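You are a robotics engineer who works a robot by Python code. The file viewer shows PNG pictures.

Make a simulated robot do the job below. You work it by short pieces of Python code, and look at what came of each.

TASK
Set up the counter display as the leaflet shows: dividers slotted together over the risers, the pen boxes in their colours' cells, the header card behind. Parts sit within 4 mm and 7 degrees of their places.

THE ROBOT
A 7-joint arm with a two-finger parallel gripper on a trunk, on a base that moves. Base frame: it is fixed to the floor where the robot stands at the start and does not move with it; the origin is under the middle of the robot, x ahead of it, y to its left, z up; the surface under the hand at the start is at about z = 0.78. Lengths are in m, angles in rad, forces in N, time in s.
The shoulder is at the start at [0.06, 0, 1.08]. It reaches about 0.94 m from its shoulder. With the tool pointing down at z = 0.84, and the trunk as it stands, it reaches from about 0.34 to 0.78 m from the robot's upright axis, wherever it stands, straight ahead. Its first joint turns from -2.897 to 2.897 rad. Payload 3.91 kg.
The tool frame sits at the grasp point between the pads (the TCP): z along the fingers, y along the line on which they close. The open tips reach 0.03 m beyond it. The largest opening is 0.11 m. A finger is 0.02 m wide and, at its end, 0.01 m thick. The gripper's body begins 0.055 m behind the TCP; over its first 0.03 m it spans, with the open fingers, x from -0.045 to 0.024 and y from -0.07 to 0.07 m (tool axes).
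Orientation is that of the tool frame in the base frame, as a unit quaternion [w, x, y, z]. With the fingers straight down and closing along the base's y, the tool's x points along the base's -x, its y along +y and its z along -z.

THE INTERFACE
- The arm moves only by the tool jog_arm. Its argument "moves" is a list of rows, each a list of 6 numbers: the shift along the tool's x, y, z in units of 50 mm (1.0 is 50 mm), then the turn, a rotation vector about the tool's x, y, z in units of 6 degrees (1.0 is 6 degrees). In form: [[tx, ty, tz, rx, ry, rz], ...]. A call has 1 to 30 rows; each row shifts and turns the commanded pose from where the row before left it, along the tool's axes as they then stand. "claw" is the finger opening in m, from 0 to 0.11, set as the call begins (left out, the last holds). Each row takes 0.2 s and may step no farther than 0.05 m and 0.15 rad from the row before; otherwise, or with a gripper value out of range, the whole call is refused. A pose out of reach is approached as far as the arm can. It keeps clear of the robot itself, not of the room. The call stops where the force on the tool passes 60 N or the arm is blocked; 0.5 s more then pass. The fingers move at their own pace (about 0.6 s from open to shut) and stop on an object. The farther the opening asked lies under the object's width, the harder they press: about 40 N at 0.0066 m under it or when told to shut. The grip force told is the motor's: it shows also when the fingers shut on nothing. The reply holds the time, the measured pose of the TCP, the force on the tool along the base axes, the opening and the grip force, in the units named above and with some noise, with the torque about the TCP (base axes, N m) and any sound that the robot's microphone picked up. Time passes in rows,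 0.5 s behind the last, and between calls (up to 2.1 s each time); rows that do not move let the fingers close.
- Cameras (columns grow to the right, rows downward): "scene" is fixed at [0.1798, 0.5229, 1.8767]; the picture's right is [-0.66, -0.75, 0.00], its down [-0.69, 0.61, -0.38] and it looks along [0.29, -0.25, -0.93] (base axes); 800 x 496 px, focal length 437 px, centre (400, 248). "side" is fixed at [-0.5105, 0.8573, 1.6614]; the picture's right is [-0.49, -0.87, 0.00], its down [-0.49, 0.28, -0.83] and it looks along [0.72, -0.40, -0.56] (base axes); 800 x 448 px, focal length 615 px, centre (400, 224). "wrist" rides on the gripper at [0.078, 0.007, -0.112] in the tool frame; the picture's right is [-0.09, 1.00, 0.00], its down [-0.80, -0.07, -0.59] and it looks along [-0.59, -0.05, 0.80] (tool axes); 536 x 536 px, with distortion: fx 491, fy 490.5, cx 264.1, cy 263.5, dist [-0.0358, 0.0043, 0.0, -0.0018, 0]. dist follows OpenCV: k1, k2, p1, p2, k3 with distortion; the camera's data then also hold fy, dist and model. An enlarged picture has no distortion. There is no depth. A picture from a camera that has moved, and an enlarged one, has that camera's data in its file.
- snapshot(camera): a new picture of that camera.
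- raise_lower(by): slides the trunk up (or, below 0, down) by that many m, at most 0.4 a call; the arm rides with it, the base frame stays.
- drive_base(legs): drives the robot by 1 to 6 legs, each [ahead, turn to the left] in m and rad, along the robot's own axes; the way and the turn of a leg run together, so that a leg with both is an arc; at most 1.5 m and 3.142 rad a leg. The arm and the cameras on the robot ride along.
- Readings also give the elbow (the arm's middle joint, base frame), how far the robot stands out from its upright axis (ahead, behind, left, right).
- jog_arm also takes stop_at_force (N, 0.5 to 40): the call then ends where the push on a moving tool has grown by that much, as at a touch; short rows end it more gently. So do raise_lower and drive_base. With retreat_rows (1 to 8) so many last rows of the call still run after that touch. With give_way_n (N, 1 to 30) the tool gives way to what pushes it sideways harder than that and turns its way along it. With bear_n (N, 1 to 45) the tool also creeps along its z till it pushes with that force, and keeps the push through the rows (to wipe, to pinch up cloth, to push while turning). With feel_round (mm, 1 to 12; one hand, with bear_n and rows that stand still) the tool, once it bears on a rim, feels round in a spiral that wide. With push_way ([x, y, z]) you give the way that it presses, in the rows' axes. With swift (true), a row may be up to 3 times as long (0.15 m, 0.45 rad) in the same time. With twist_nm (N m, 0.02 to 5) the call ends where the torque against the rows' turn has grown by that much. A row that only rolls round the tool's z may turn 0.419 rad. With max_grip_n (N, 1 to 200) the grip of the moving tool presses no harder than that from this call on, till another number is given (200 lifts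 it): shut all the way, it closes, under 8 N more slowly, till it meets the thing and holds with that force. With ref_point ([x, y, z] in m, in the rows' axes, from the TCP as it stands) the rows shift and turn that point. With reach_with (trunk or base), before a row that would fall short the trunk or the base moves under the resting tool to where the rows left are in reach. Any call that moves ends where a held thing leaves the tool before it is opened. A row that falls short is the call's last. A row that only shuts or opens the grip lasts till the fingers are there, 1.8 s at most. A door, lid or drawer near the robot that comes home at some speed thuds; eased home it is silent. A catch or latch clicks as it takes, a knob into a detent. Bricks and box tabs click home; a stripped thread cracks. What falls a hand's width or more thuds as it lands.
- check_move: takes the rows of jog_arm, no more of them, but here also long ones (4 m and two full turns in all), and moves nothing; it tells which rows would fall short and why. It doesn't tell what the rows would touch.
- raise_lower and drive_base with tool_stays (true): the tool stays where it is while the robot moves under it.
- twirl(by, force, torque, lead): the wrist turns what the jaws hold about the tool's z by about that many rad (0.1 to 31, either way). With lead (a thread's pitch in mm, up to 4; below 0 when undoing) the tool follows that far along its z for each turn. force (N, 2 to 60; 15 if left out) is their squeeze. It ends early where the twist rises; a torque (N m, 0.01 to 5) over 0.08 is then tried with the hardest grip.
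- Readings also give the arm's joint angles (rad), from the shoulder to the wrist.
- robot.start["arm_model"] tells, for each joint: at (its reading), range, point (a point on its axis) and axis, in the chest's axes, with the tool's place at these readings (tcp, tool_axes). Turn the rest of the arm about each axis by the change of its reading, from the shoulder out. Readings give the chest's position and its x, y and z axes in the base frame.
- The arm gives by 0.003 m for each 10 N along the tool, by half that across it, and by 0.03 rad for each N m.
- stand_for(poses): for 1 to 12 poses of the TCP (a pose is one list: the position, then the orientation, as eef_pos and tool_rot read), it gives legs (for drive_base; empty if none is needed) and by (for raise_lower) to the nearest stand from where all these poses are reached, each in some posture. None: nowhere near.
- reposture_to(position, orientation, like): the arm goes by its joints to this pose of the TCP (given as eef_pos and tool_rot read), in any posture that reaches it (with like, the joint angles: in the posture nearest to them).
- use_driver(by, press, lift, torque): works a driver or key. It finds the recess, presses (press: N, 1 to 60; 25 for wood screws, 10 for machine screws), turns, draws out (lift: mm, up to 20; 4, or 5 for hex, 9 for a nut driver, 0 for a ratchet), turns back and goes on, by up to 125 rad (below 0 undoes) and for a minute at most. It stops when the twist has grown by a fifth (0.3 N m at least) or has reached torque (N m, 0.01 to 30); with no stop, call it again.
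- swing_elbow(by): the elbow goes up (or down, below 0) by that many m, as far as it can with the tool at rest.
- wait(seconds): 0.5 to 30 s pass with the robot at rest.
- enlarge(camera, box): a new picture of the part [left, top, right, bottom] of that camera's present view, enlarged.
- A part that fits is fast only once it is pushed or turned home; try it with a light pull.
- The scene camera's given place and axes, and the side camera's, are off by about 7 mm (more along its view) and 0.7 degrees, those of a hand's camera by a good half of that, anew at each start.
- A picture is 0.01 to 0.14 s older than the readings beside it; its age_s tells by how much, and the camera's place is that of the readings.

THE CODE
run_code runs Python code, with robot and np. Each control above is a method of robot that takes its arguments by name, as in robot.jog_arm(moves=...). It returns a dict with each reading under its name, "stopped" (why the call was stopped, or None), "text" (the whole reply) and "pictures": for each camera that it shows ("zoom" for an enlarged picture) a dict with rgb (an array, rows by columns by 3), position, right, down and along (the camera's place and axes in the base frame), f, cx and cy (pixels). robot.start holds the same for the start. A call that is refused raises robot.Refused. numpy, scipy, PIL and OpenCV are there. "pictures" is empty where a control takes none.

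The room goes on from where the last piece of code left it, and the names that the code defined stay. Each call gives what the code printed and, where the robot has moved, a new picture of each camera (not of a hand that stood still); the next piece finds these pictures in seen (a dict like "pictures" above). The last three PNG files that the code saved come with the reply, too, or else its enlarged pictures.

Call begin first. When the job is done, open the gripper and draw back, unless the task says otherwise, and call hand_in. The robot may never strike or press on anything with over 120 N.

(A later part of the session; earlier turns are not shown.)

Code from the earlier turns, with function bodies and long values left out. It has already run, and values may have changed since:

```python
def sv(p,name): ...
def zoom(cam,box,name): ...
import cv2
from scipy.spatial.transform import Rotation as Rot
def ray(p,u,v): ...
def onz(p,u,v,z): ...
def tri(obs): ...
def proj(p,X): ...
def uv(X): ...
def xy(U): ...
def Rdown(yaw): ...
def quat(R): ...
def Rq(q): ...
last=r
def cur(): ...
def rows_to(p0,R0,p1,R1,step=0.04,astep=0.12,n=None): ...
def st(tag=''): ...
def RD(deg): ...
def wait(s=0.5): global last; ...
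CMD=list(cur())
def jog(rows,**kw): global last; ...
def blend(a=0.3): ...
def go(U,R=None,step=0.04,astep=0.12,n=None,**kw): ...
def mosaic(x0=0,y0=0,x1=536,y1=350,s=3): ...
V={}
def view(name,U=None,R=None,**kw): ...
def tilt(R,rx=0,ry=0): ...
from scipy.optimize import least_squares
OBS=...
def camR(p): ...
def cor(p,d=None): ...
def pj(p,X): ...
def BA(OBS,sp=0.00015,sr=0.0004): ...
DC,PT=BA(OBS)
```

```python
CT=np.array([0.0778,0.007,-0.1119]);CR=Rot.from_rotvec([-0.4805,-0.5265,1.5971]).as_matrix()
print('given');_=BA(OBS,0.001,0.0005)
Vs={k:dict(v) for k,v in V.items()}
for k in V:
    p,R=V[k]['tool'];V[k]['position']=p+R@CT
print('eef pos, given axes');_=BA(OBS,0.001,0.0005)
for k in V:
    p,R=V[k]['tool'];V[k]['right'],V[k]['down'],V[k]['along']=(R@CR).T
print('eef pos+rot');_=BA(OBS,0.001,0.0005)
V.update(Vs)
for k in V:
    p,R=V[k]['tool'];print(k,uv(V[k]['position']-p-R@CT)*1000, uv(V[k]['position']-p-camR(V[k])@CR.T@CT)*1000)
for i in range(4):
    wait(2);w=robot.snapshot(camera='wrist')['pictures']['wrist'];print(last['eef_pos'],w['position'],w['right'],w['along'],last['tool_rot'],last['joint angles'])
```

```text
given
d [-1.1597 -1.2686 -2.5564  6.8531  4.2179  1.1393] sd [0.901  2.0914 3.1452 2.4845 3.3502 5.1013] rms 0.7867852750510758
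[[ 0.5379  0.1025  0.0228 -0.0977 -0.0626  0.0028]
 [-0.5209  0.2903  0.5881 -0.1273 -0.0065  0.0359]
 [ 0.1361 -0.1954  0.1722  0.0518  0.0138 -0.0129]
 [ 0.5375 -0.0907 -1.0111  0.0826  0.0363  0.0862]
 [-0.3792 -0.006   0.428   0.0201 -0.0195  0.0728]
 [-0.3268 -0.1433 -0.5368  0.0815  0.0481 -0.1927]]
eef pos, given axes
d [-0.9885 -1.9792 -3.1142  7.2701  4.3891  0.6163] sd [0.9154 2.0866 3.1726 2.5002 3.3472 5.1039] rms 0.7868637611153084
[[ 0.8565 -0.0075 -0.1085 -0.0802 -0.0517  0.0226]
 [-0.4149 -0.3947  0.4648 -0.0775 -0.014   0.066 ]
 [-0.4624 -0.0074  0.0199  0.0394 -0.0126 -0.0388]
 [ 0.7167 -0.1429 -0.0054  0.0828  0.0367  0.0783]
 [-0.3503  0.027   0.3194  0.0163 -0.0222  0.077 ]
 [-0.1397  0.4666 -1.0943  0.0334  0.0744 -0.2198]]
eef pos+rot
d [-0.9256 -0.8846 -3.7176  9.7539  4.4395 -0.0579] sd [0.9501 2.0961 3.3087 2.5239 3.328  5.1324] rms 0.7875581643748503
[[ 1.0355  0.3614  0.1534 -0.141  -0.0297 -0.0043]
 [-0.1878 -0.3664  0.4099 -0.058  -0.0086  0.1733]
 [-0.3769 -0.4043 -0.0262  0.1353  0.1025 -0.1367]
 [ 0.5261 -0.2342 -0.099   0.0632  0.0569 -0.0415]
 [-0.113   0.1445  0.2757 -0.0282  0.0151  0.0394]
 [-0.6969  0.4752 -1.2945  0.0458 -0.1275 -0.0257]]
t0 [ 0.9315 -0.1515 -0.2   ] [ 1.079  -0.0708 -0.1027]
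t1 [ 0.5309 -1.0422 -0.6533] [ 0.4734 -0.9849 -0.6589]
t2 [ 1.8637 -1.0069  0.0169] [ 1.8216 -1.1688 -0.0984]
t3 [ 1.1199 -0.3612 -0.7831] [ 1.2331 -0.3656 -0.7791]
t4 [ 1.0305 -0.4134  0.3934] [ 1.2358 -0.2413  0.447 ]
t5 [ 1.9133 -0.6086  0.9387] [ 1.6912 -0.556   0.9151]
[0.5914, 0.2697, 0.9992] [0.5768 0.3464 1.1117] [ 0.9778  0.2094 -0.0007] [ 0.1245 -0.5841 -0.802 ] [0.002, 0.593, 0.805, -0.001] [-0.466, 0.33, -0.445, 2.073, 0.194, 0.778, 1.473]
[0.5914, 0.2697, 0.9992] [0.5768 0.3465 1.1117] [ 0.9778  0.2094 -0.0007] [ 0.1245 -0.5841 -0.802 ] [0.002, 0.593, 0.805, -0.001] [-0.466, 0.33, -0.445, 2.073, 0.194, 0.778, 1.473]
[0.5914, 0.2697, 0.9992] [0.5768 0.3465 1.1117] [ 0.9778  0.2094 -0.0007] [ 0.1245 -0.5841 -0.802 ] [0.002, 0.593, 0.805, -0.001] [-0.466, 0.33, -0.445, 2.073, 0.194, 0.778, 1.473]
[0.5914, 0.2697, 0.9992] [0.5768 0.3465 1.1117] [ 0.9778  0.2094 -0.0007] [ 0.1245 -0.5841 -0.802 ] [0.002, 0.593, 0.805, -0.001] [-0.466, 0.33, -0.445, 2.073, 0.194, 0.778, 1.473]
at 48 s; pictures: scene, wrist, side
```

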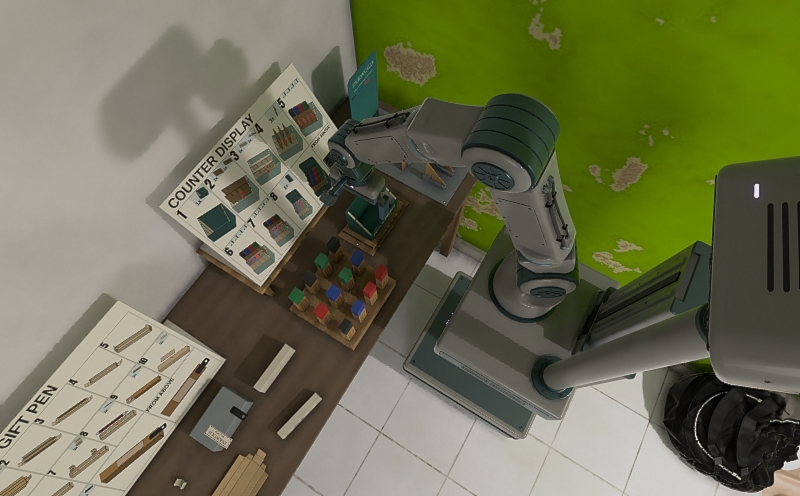

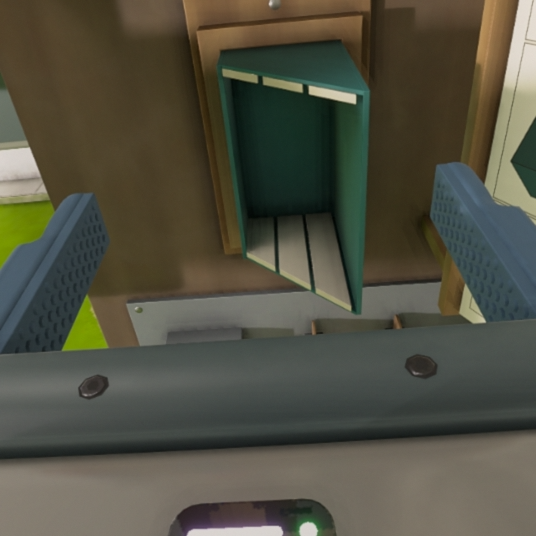

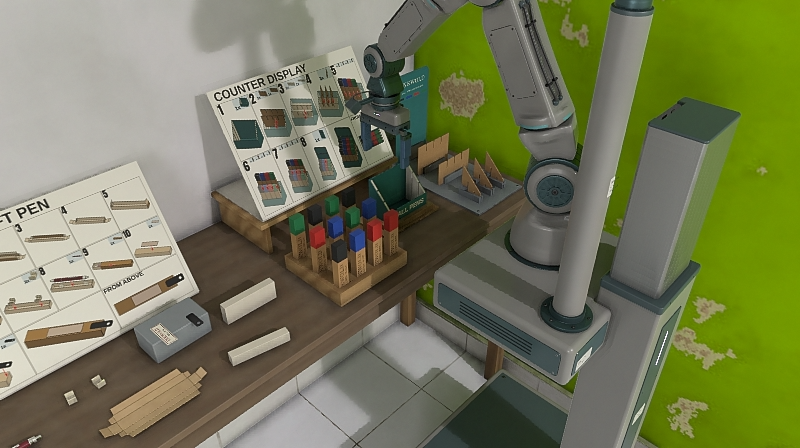

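```python
view('r0',(0.70,-0.135,1.0),RD(-90))
view('r1',(0.575,-0.135,0.98),RD(-90))
go((0.56,-0.15,1.0),RD(-45))
view('r2',(0.58,-0.19,0.99),RD(0))
sv(V['r0'],'a.png');sv(V['r1'],'b.png');sv(V['r2'],'c.png')
```

```text
r0 U [ 0.7002 -0.1333  1.0005] yaw -89.75 z [ 0.0008 -0.0044 -1.    ] F [ 0.2631  0.8607 -0.2   ] gap 0.11 grip 0.1
r1 U [ 0.5748 -0.1348  0.9808] yaw -89.85 z [-0.0004 -0.0028 -1.    ] F [-0.1699  0.4702  0.4   ] gap 0.11 grip 0.2
r2 U [ 0.5804 -0.1915  0.9898] yaw -0.56 z [-0.0056  0.0029 -1.    ] F [-0.0292 -0.0956  0.1   ] gap 0.11 grip 0.2
at 59 s; pictures: scene, wrist, side, a.png, b.png, c.png
```

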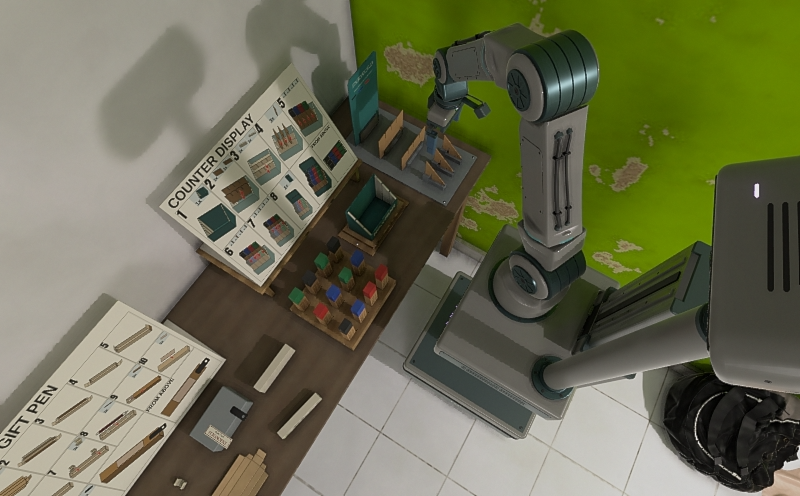

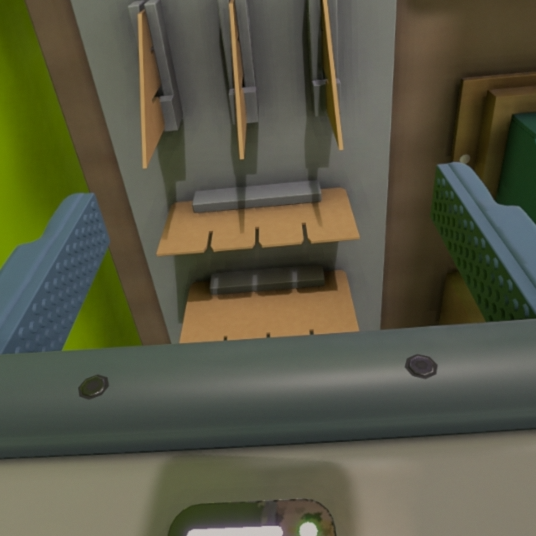

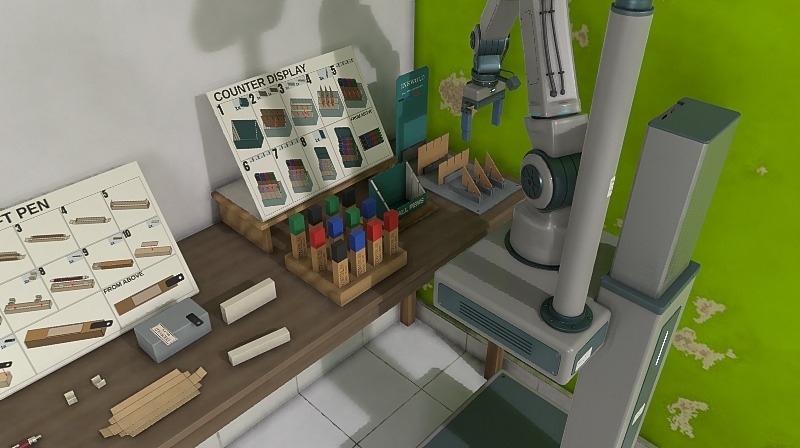

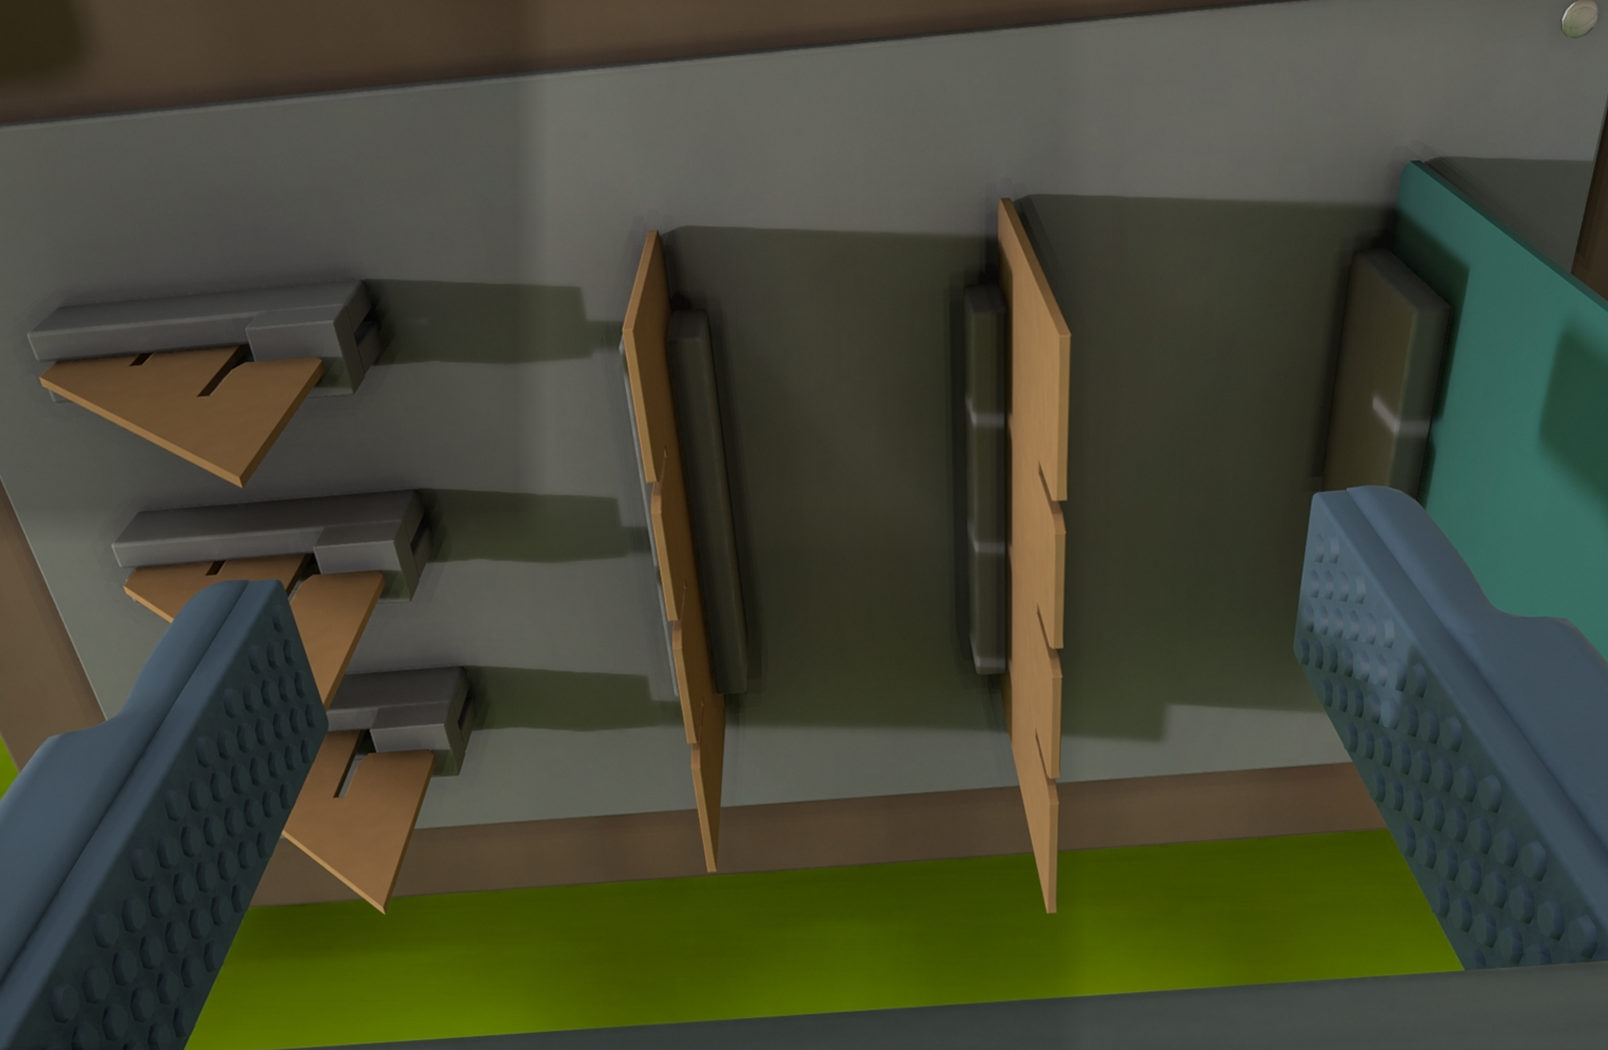

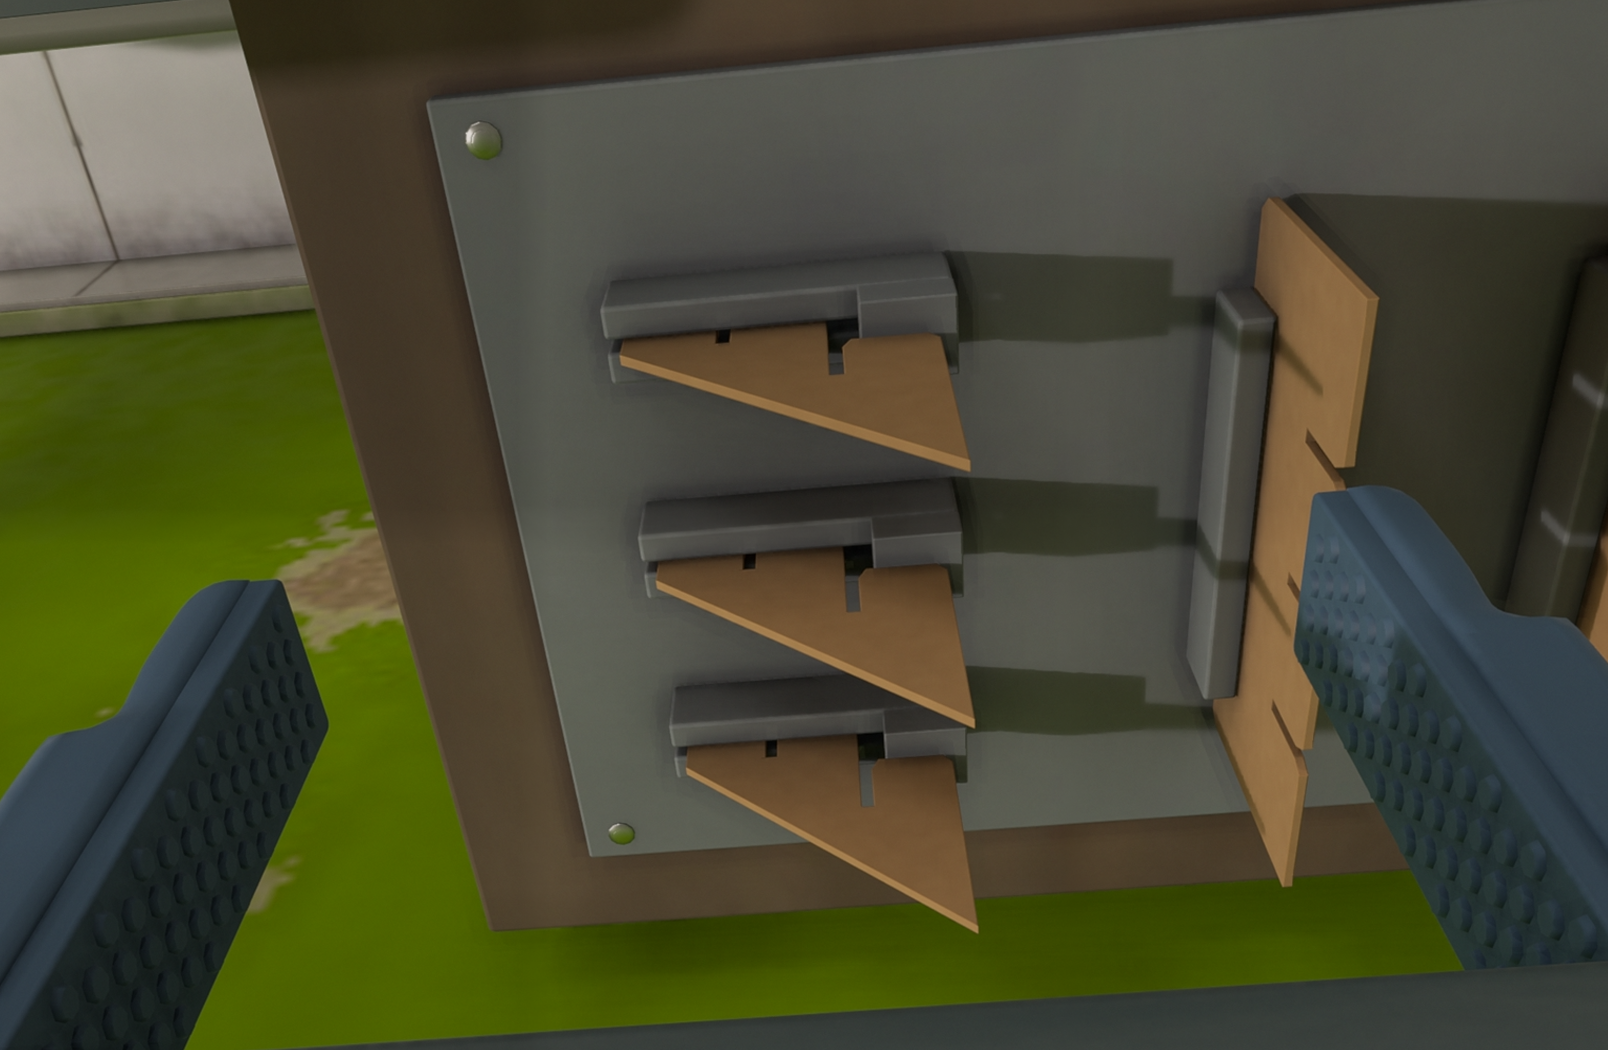

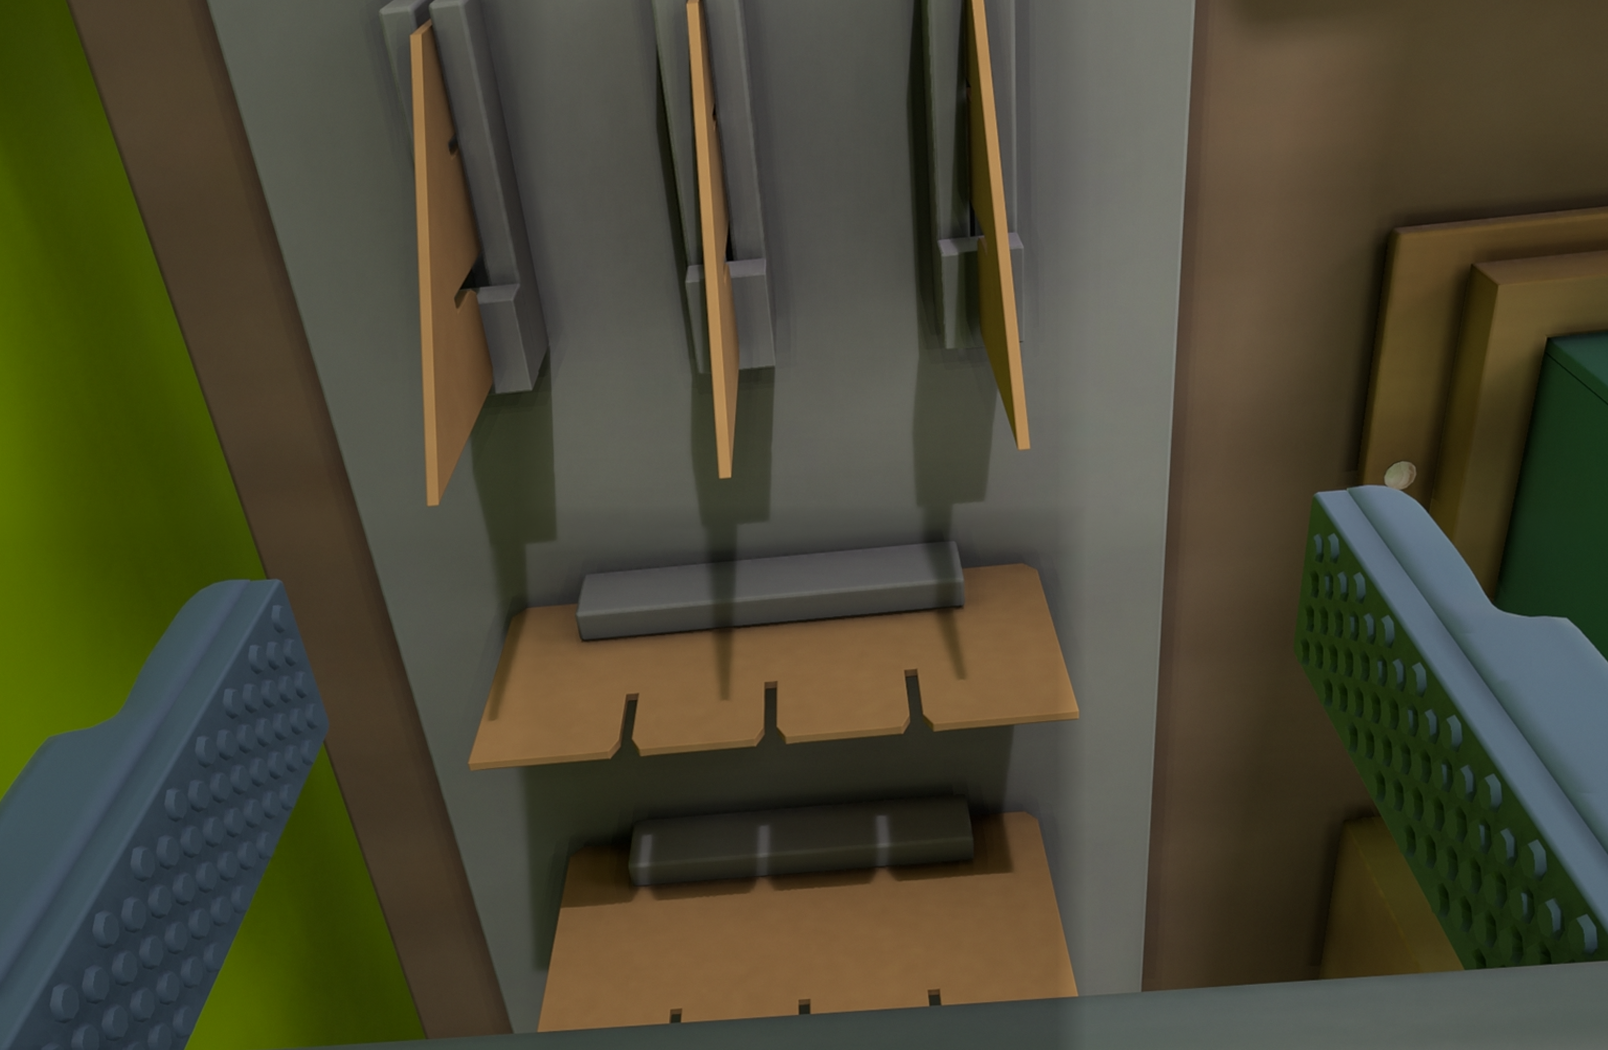

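```python
view('r3',(0.665,-0.19,0.975),tilt(RD(0),0,-10))
go((0.60,-0.15,1.03),RD(0))
go((0.58,0.3,1.05),RD(0))
view('k0',(0.545,0.50,0.98),RD(0))
view('k1',(0.59,0.57,0.97),RD(-60))
sv(V['r3'],'a.png');sv(V['k0'],'b.png');sv(V['k1'],'c.png')
```

```text
r3 U [ 0.6642 -0.1909  0.9752] yaw -0.04 z [ 0.1747 -0.004  -0.9846] F [-1.0306  0.7334 -1.1   ] gap 0.11 grip 0.0
k0 U [0.5445 0.5007 0.9805] yaw 0.02 z [ 0.0059 -0.0009 -1.    ] F [-0.6907 -0.2071 -0.5   ] gap 0.11 grip 0.1
k1 U [0.59   0.5695 0.971 ] yaw -59.96 z [ 0.0012  0.0016 -1.    ] F [ 0.0451 -0.5366 -0.6   ] gap 0.11 grip 0.0
at 72 s; pictures: scene, wrist, side, a.png, b.png, c.png
```

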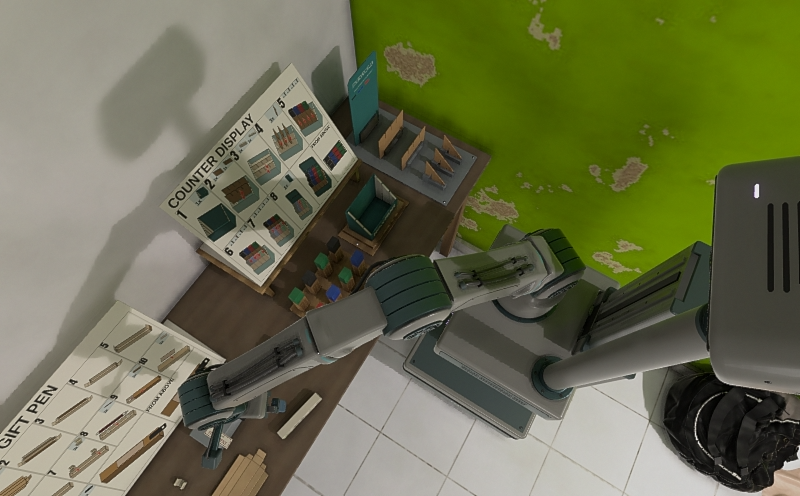

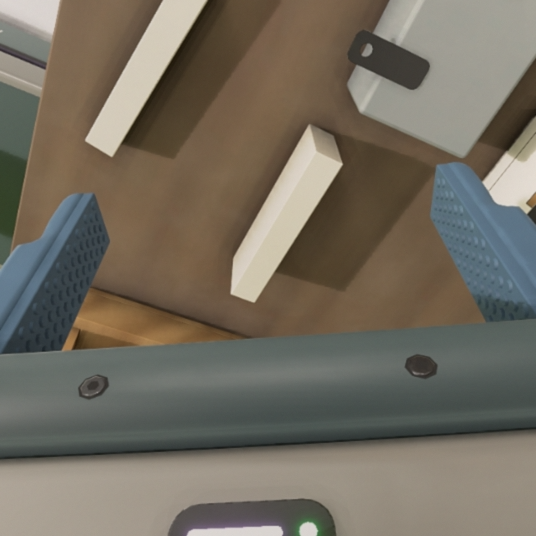

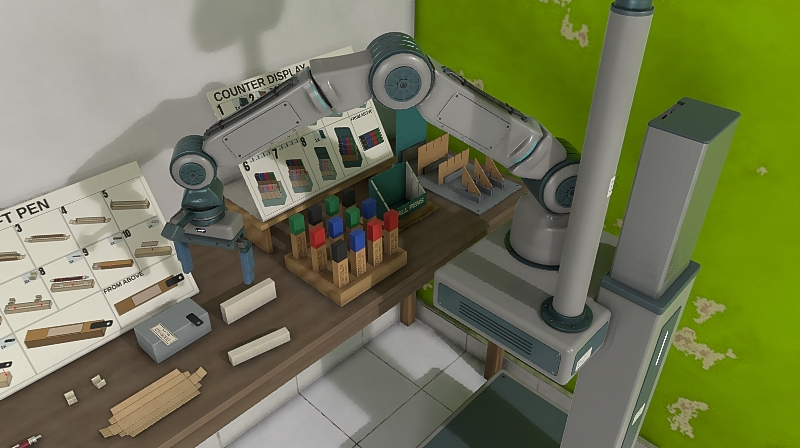

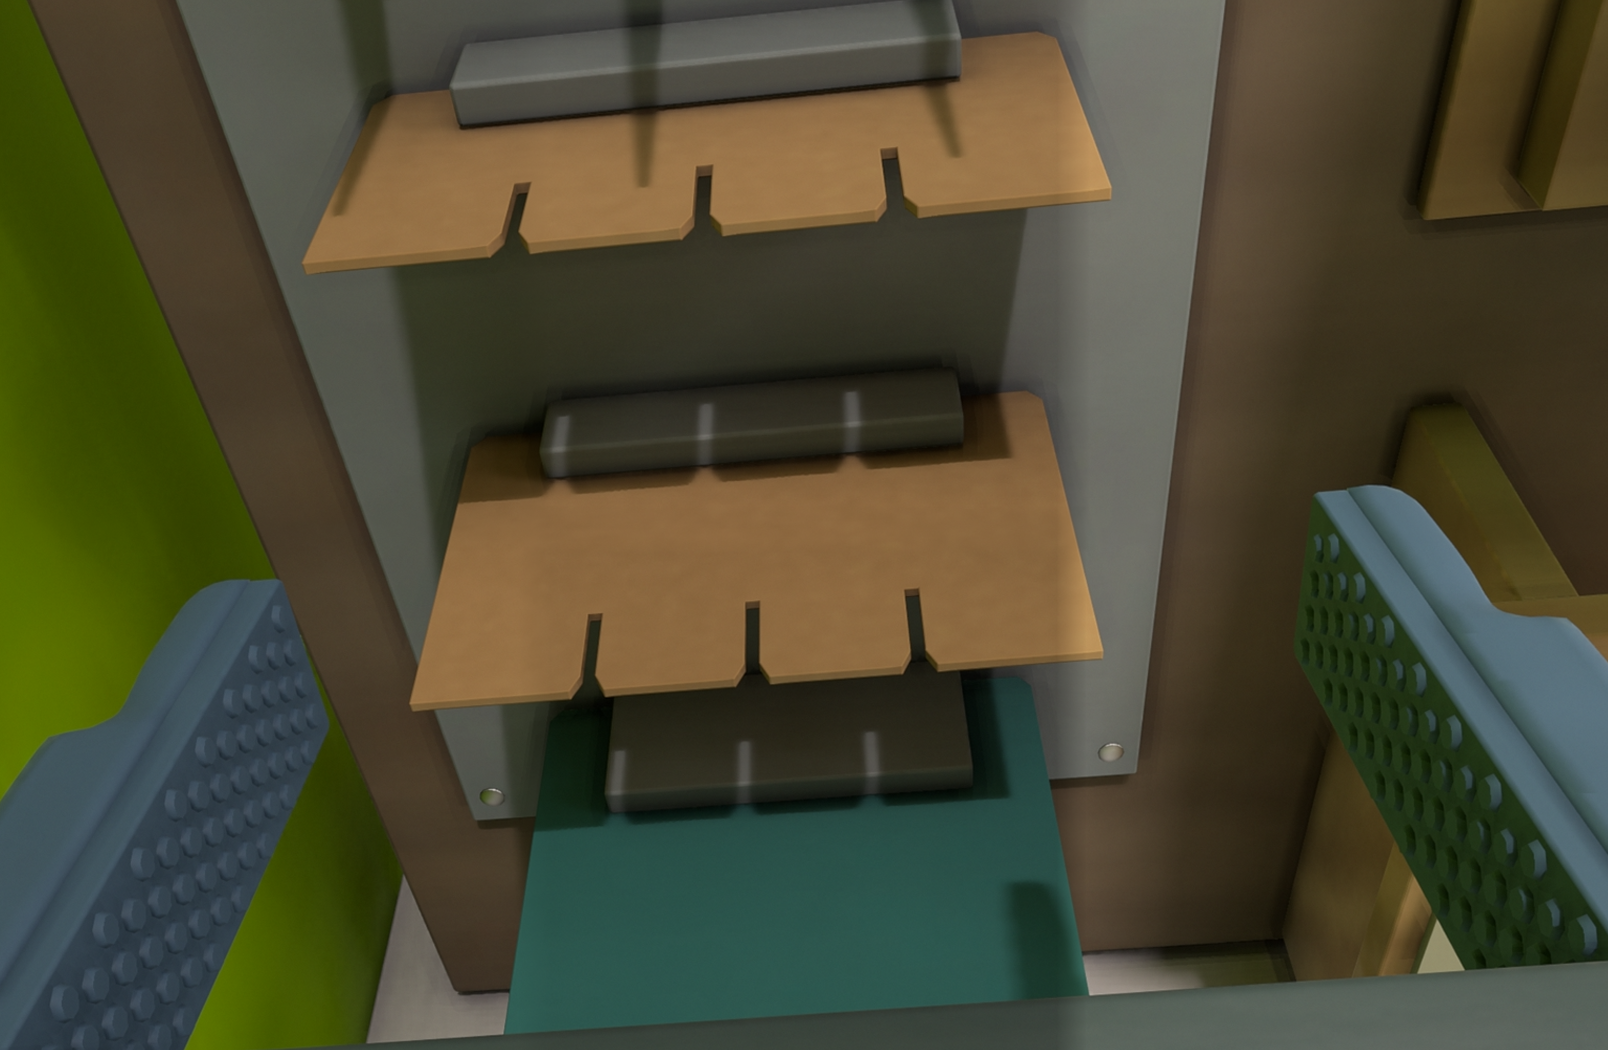

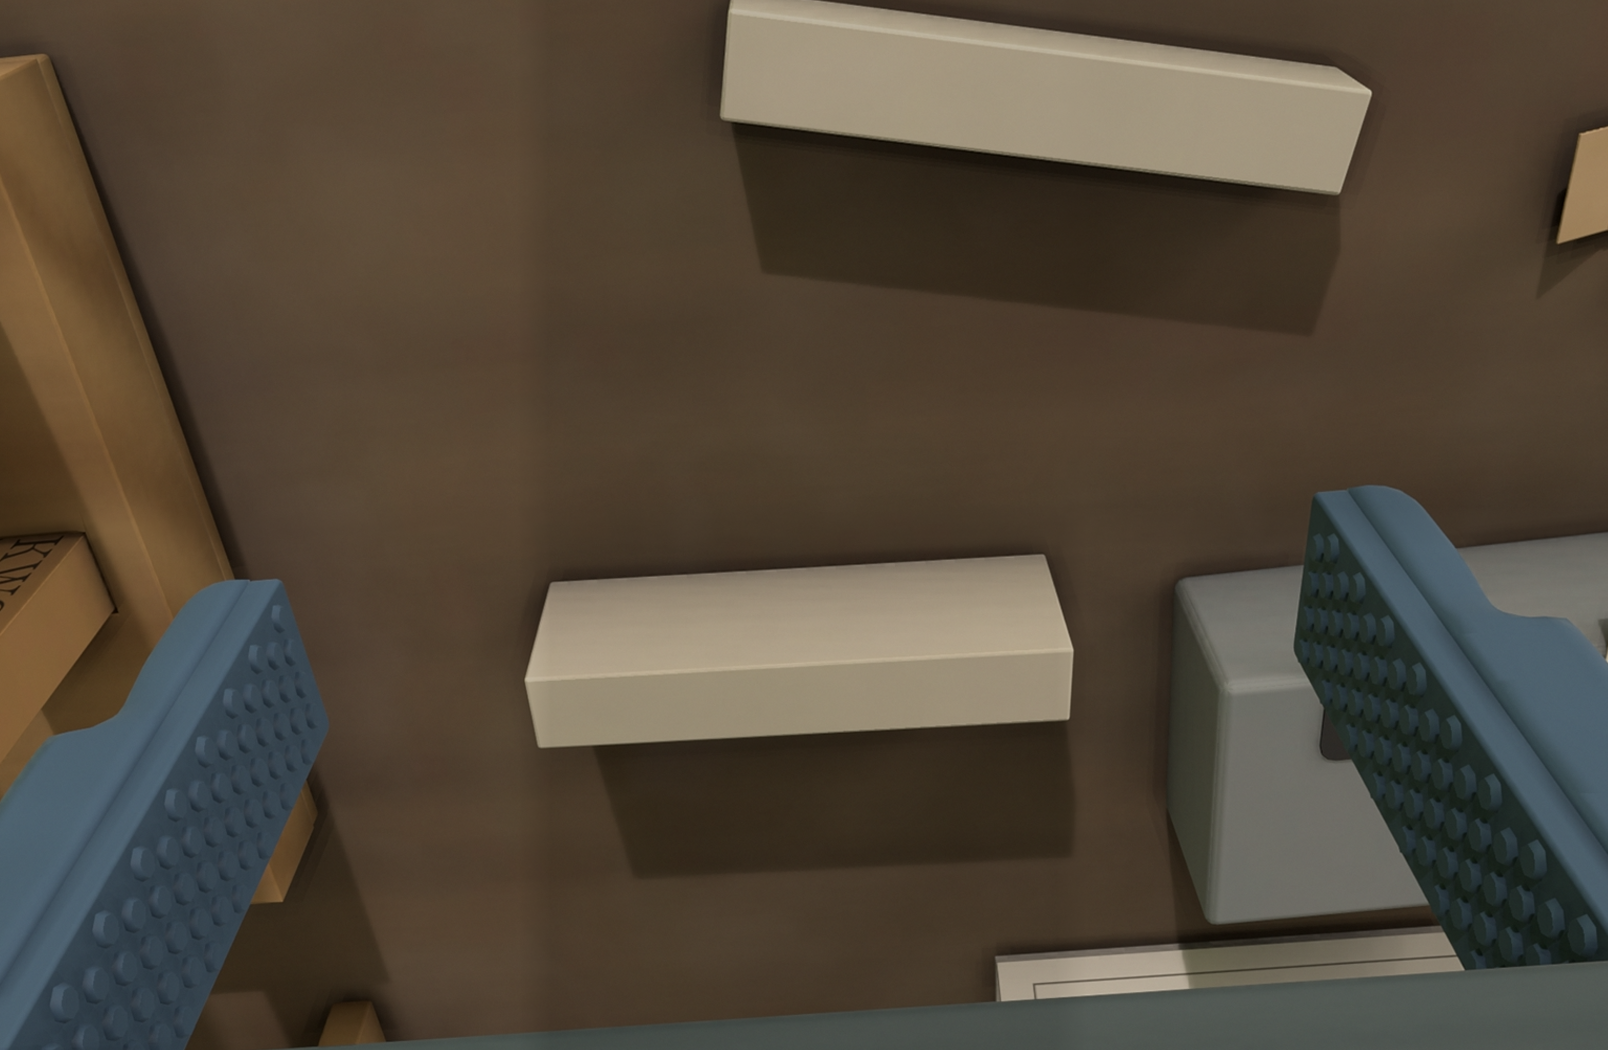

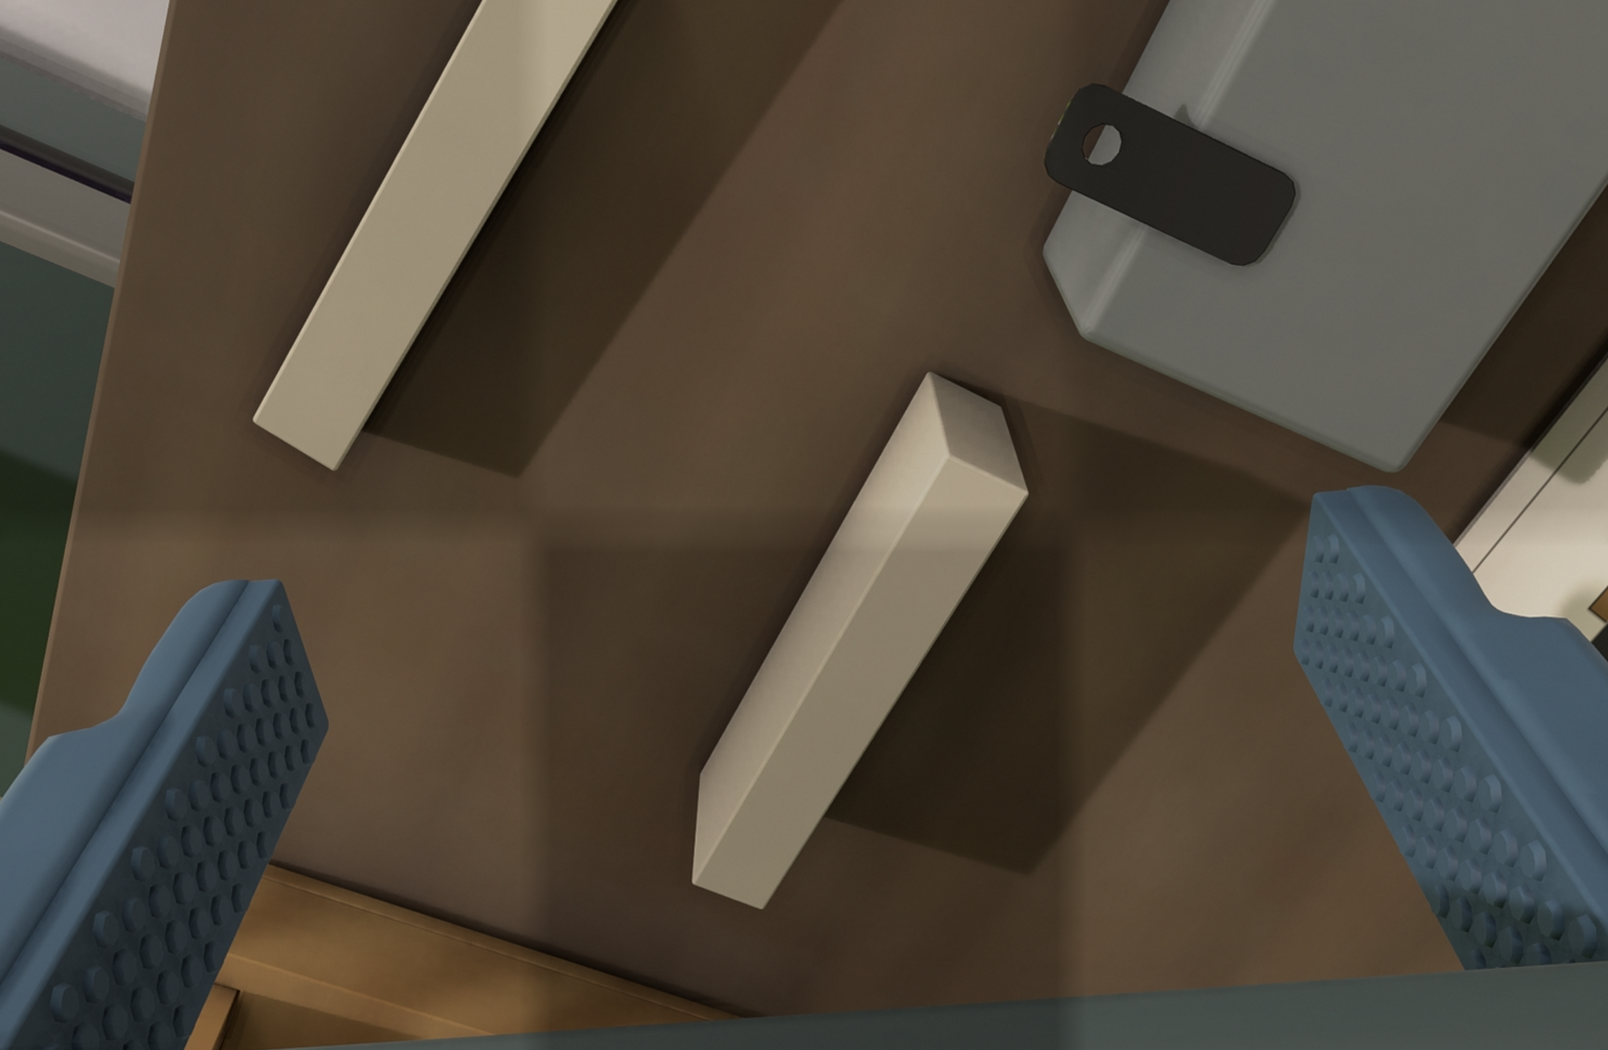

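```python
OBS.update({
'r0':dict(SLf=(623,329),SLb=(632,329),SRf=(708,872),SRb=(717,871),TLf=(1060,335),TLb=(1070,335),TRf=(1047,912),TRb=(1056,912),D1tr=(242,486),D3tr=(384,913),sPB=(1580,18)),
'r1':dict(SLf=(1367,297),SLb=(1378,299),SRf=(1283,886),SRb=(1292,886),D1tl=(969,460),D1tr=(970,471),D2tl=(973,719),D2tr=(974,728),D3tl=(977,927),D3tr=(978,934),D3fl=(687,768),D3fr=(687,775),sP=(484,140)),
'r2':dict(SLf=(1077,712),SLb=(1078,718),SRf=(470,764),SRb=(471,770),D1tr=(1018,449),D1tl=(1029,448),D2tr=(719,478),D2tl=(731,477),D3tr=(428,505),D3tl=(439,504),D3fr=(411,37),D3fl=(422,36),sR=(1400,476)),
'r3':dict(SLf=(1110,189),SLb=(1111,199),SRf=(304,264),SRb=(305,274),TLf=(1102,653),TLb=(1102,658),TRf=(411,705),TRb=(412,711),sPB=(1111,752)),
'k0':dict(KFR=(526,680),KFL=(1073,649),KBL=(1069,719),KBR=(538,747),KbR=(550,583),KbL=(1045,555),kFR=(729,10),kBR=(721,120)),
'k1':dict(KFL=(950,454),KBL=(1028,492),KFR=(692,882),KBR=(763,909),KbL=(930,372),KbR=(701,774),kFR=(253,421),kBR=(334,470))})
DC,PT=BA(OBS,0.0005,0.0007)
for n in PT: print(n,uv(PT[n]))
def onplane(p,u,v,ax,val):
    o,d=ray(p,u,v);o=uv(o);d=uv(d);return o+d*(val-o[ax])/d[ax]
```

```text
d [-0.6963 -0.8083 -3.4737  3.1461  1.3633  3.6594] sd [0.3912 1.253  1.5542 1.5301 1.5278 1.7821] rms 0.6911105046255809
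[[ 0.7408 -0.0321  0.061  -0.1606  0.0212  0.1665]
 [-0.3104  0.1066  0.6323 -0.3433 -0.0355 -0.0314]
 [ 0.105  -0.2309  0.2158  0.3037  0.157  -0.1512]
 [ 0.4141  0.1752 -0.9357  0.1455  0.3913  0.0238]
 [-0.0399 -0.2602  0.1406  0.1405  0.1048  0.4245]
 [ 0.1592 -0.0602 -0.1639  0.2519  0.1535 -0.182 ]
 [-0.2926 -0.1419 -0.0734  0.0764 -0.1761 -0.5006]
 [ 0.1897  0.2874 -0.1766 -0.0722  0.2153 -0.0352]
 [-0.6937  0.5214  0.3205 -0.2836 -0.4101 -0.0012]
 [-0.0071 -0.2656 -0.3058 -0.0182 -0.267   0.3365]
 [-0.0864  0.48   -0.1613 -0.275  -0.1358  0.1116]
 [-0.1217 -0.4407  0.1756  0.2275 -0.0259 -0.1499]]
BL [0.6933 0.0964 0.8983]
BR [ 0.6932 -0.0356  0.8989]
D1tl [ 0.6021 -0.1536  0.8733]
D1tr [ 0.6021 -0.1554  0.8734]
D2tl [ 0.602  -0.2035  0.8736]
D2tr [ 0.6021 -0.2055  0.8733]
D3fl [ 0.5398 -0.2534  0.8112]
D3fr [ 0.5397 -0.2553  0.8115]
D3tl [ 0.6018 -0.2534  0.8738]
D3tr [ 0.602  -0.2554  0.8734]
KBL [0.6491 0.5523 0.8242]
KBR [0.6461 0.4344 0.8236]
KFL [0.6317 0.5527 0.8236]
KFR [0.6277 0.4356 0.8245]
KbL [0.6313 0.5528 0.7815]
KbR [0.6281 0.4351 0.7808]
L1b [0.6434 0.0905 0.8538]
L1f [0.624  0.0905 0.8343]
L2b [0.6653 0.0904 0.8758]
L2f [0.6461 0.0904 0.8565]
L3b [0.6875 0.0904 0.8975]
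L3f [0.668  0.0903 0.8784]
L3o [0.6876 0.0942 0.8973]
R1b [ 0.6434 -0.0299  0.8537]
R1f [ 0.6241 -0.0299  0.8343]
R2b [ 0.6654 -0.0299  0.8754]
R2f [ 0.6463 -0.0299  0.8562]
R3b [ 0.6876 -0.0299  0.8973]
R3f [ 0.6682 -0.0298  0.8782]
R3o [ 0.6877 -0.0338  0.8973]
SLb [ 0.6716 -0.141   0.8516]
SLf [ 0.6701 -0.1411  0.8511]
SRb [ 0.6719 -0.2681  0.8511]
SRf [ 0.6699 -0.2676  0.8518]
TLb [ 0.7465 -0.1411  0.8734]
TLf [ 0.745  -0.1411  0.8736]
TRb [ 0.7467 -0.268   0.8734]
TRf [ 0.7447 -0.2675  0.8739]
kBR [0.5247 0.4895 0.803 ]
kFR [0.5071 0.4929 0.8026]
sL [0.6558 0.1172 0.7872]
sP [ 0.5164 -0.1171  0.7868]
sPB [ 0.8607 -0.1175  0.7861]
sR [ 0.6558 -0.0567  0.7868]
at 72 s; pictures: none, as the robot has not moved
```

```python
def claw(g,n=3,**kw):
    return jog([[0]*6]*n,claw=g,**kw)
go((0.58,0.50,1.03),RD(-90))
claw(0.04,5);wait();F1=mosaic(130,130,400,350,s=4);print(last['finger_gap'])
claw(0.008,5);wait();F2=mosaic(170,130,340,350,s=6);print(last['finger_gap'])
sv(F1,'a.png');sv(F2,'b.png')
def toolcam(p,d=None):
    q=dict(p);q['position']=CT.copy();q['right'],q['down'],q['along']=CR.T
    return cor(q,d)
def rayplane(p,u,v,ax,val):
    o,d=ray(p,u,v);return o+d*(val-o[ax])/d[ax]
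tc=toolcam(V['t0'])
print(tc['position'])
for px,y in [((281,581),-0.055),((328,722),-0.055),((1314,494),0.055),((1296,652),0.055),((187,1049),-0.055),((1463,969),0.055)]:
    print(rayplane(tc,*px,1,y))
for px in [(1350,488),(1385,486),(1420,505),(1495,608),(1567,618),(1607,655),(248,581),(200,592),(120,714),(50,738)]:
    print(px,rayplane(tc,*px,0,0.01))
zoom('side',[150,150,300,280],'c.png')
```

```text
0.0397
0.0076
[ 0.0806  0.0065 -0.1142]
[ 0.01   -0.055   0.0278]
[-0.0083 -0.055   0.0279]
[0.0103 0.055  0.0275]
[-0.0084  0.055   0.0268]
[-0.0094 -0.055  -0.0227]
[-0.009   0.055  -0.0237]
(1350, 488) [0.01   0.0591 0.0288]
(1385, 486) [0.01   0.0626 0.0285]
(1420, 505) [0.01   0.0645 0.0236]
(1495, 608) [0.01   0.064  0.0024]
(1567, 618) [ 0.01    0.0692 -0.0003]
(1607, 655) [ 0.01    0.0698 -0.0067]
(248, 581) [ 0.01   -0.0589  0.0286]
(200, 592) [ 0.01   -0.0637  0.0269]
(120, 714) [ 0.01   -0.0635  0.0029]
(50, 738) [ 0.01   -0.069  -0.0004]
at 77 s; pictures: scene, wrist, side, a.png, b.png, c.png
```

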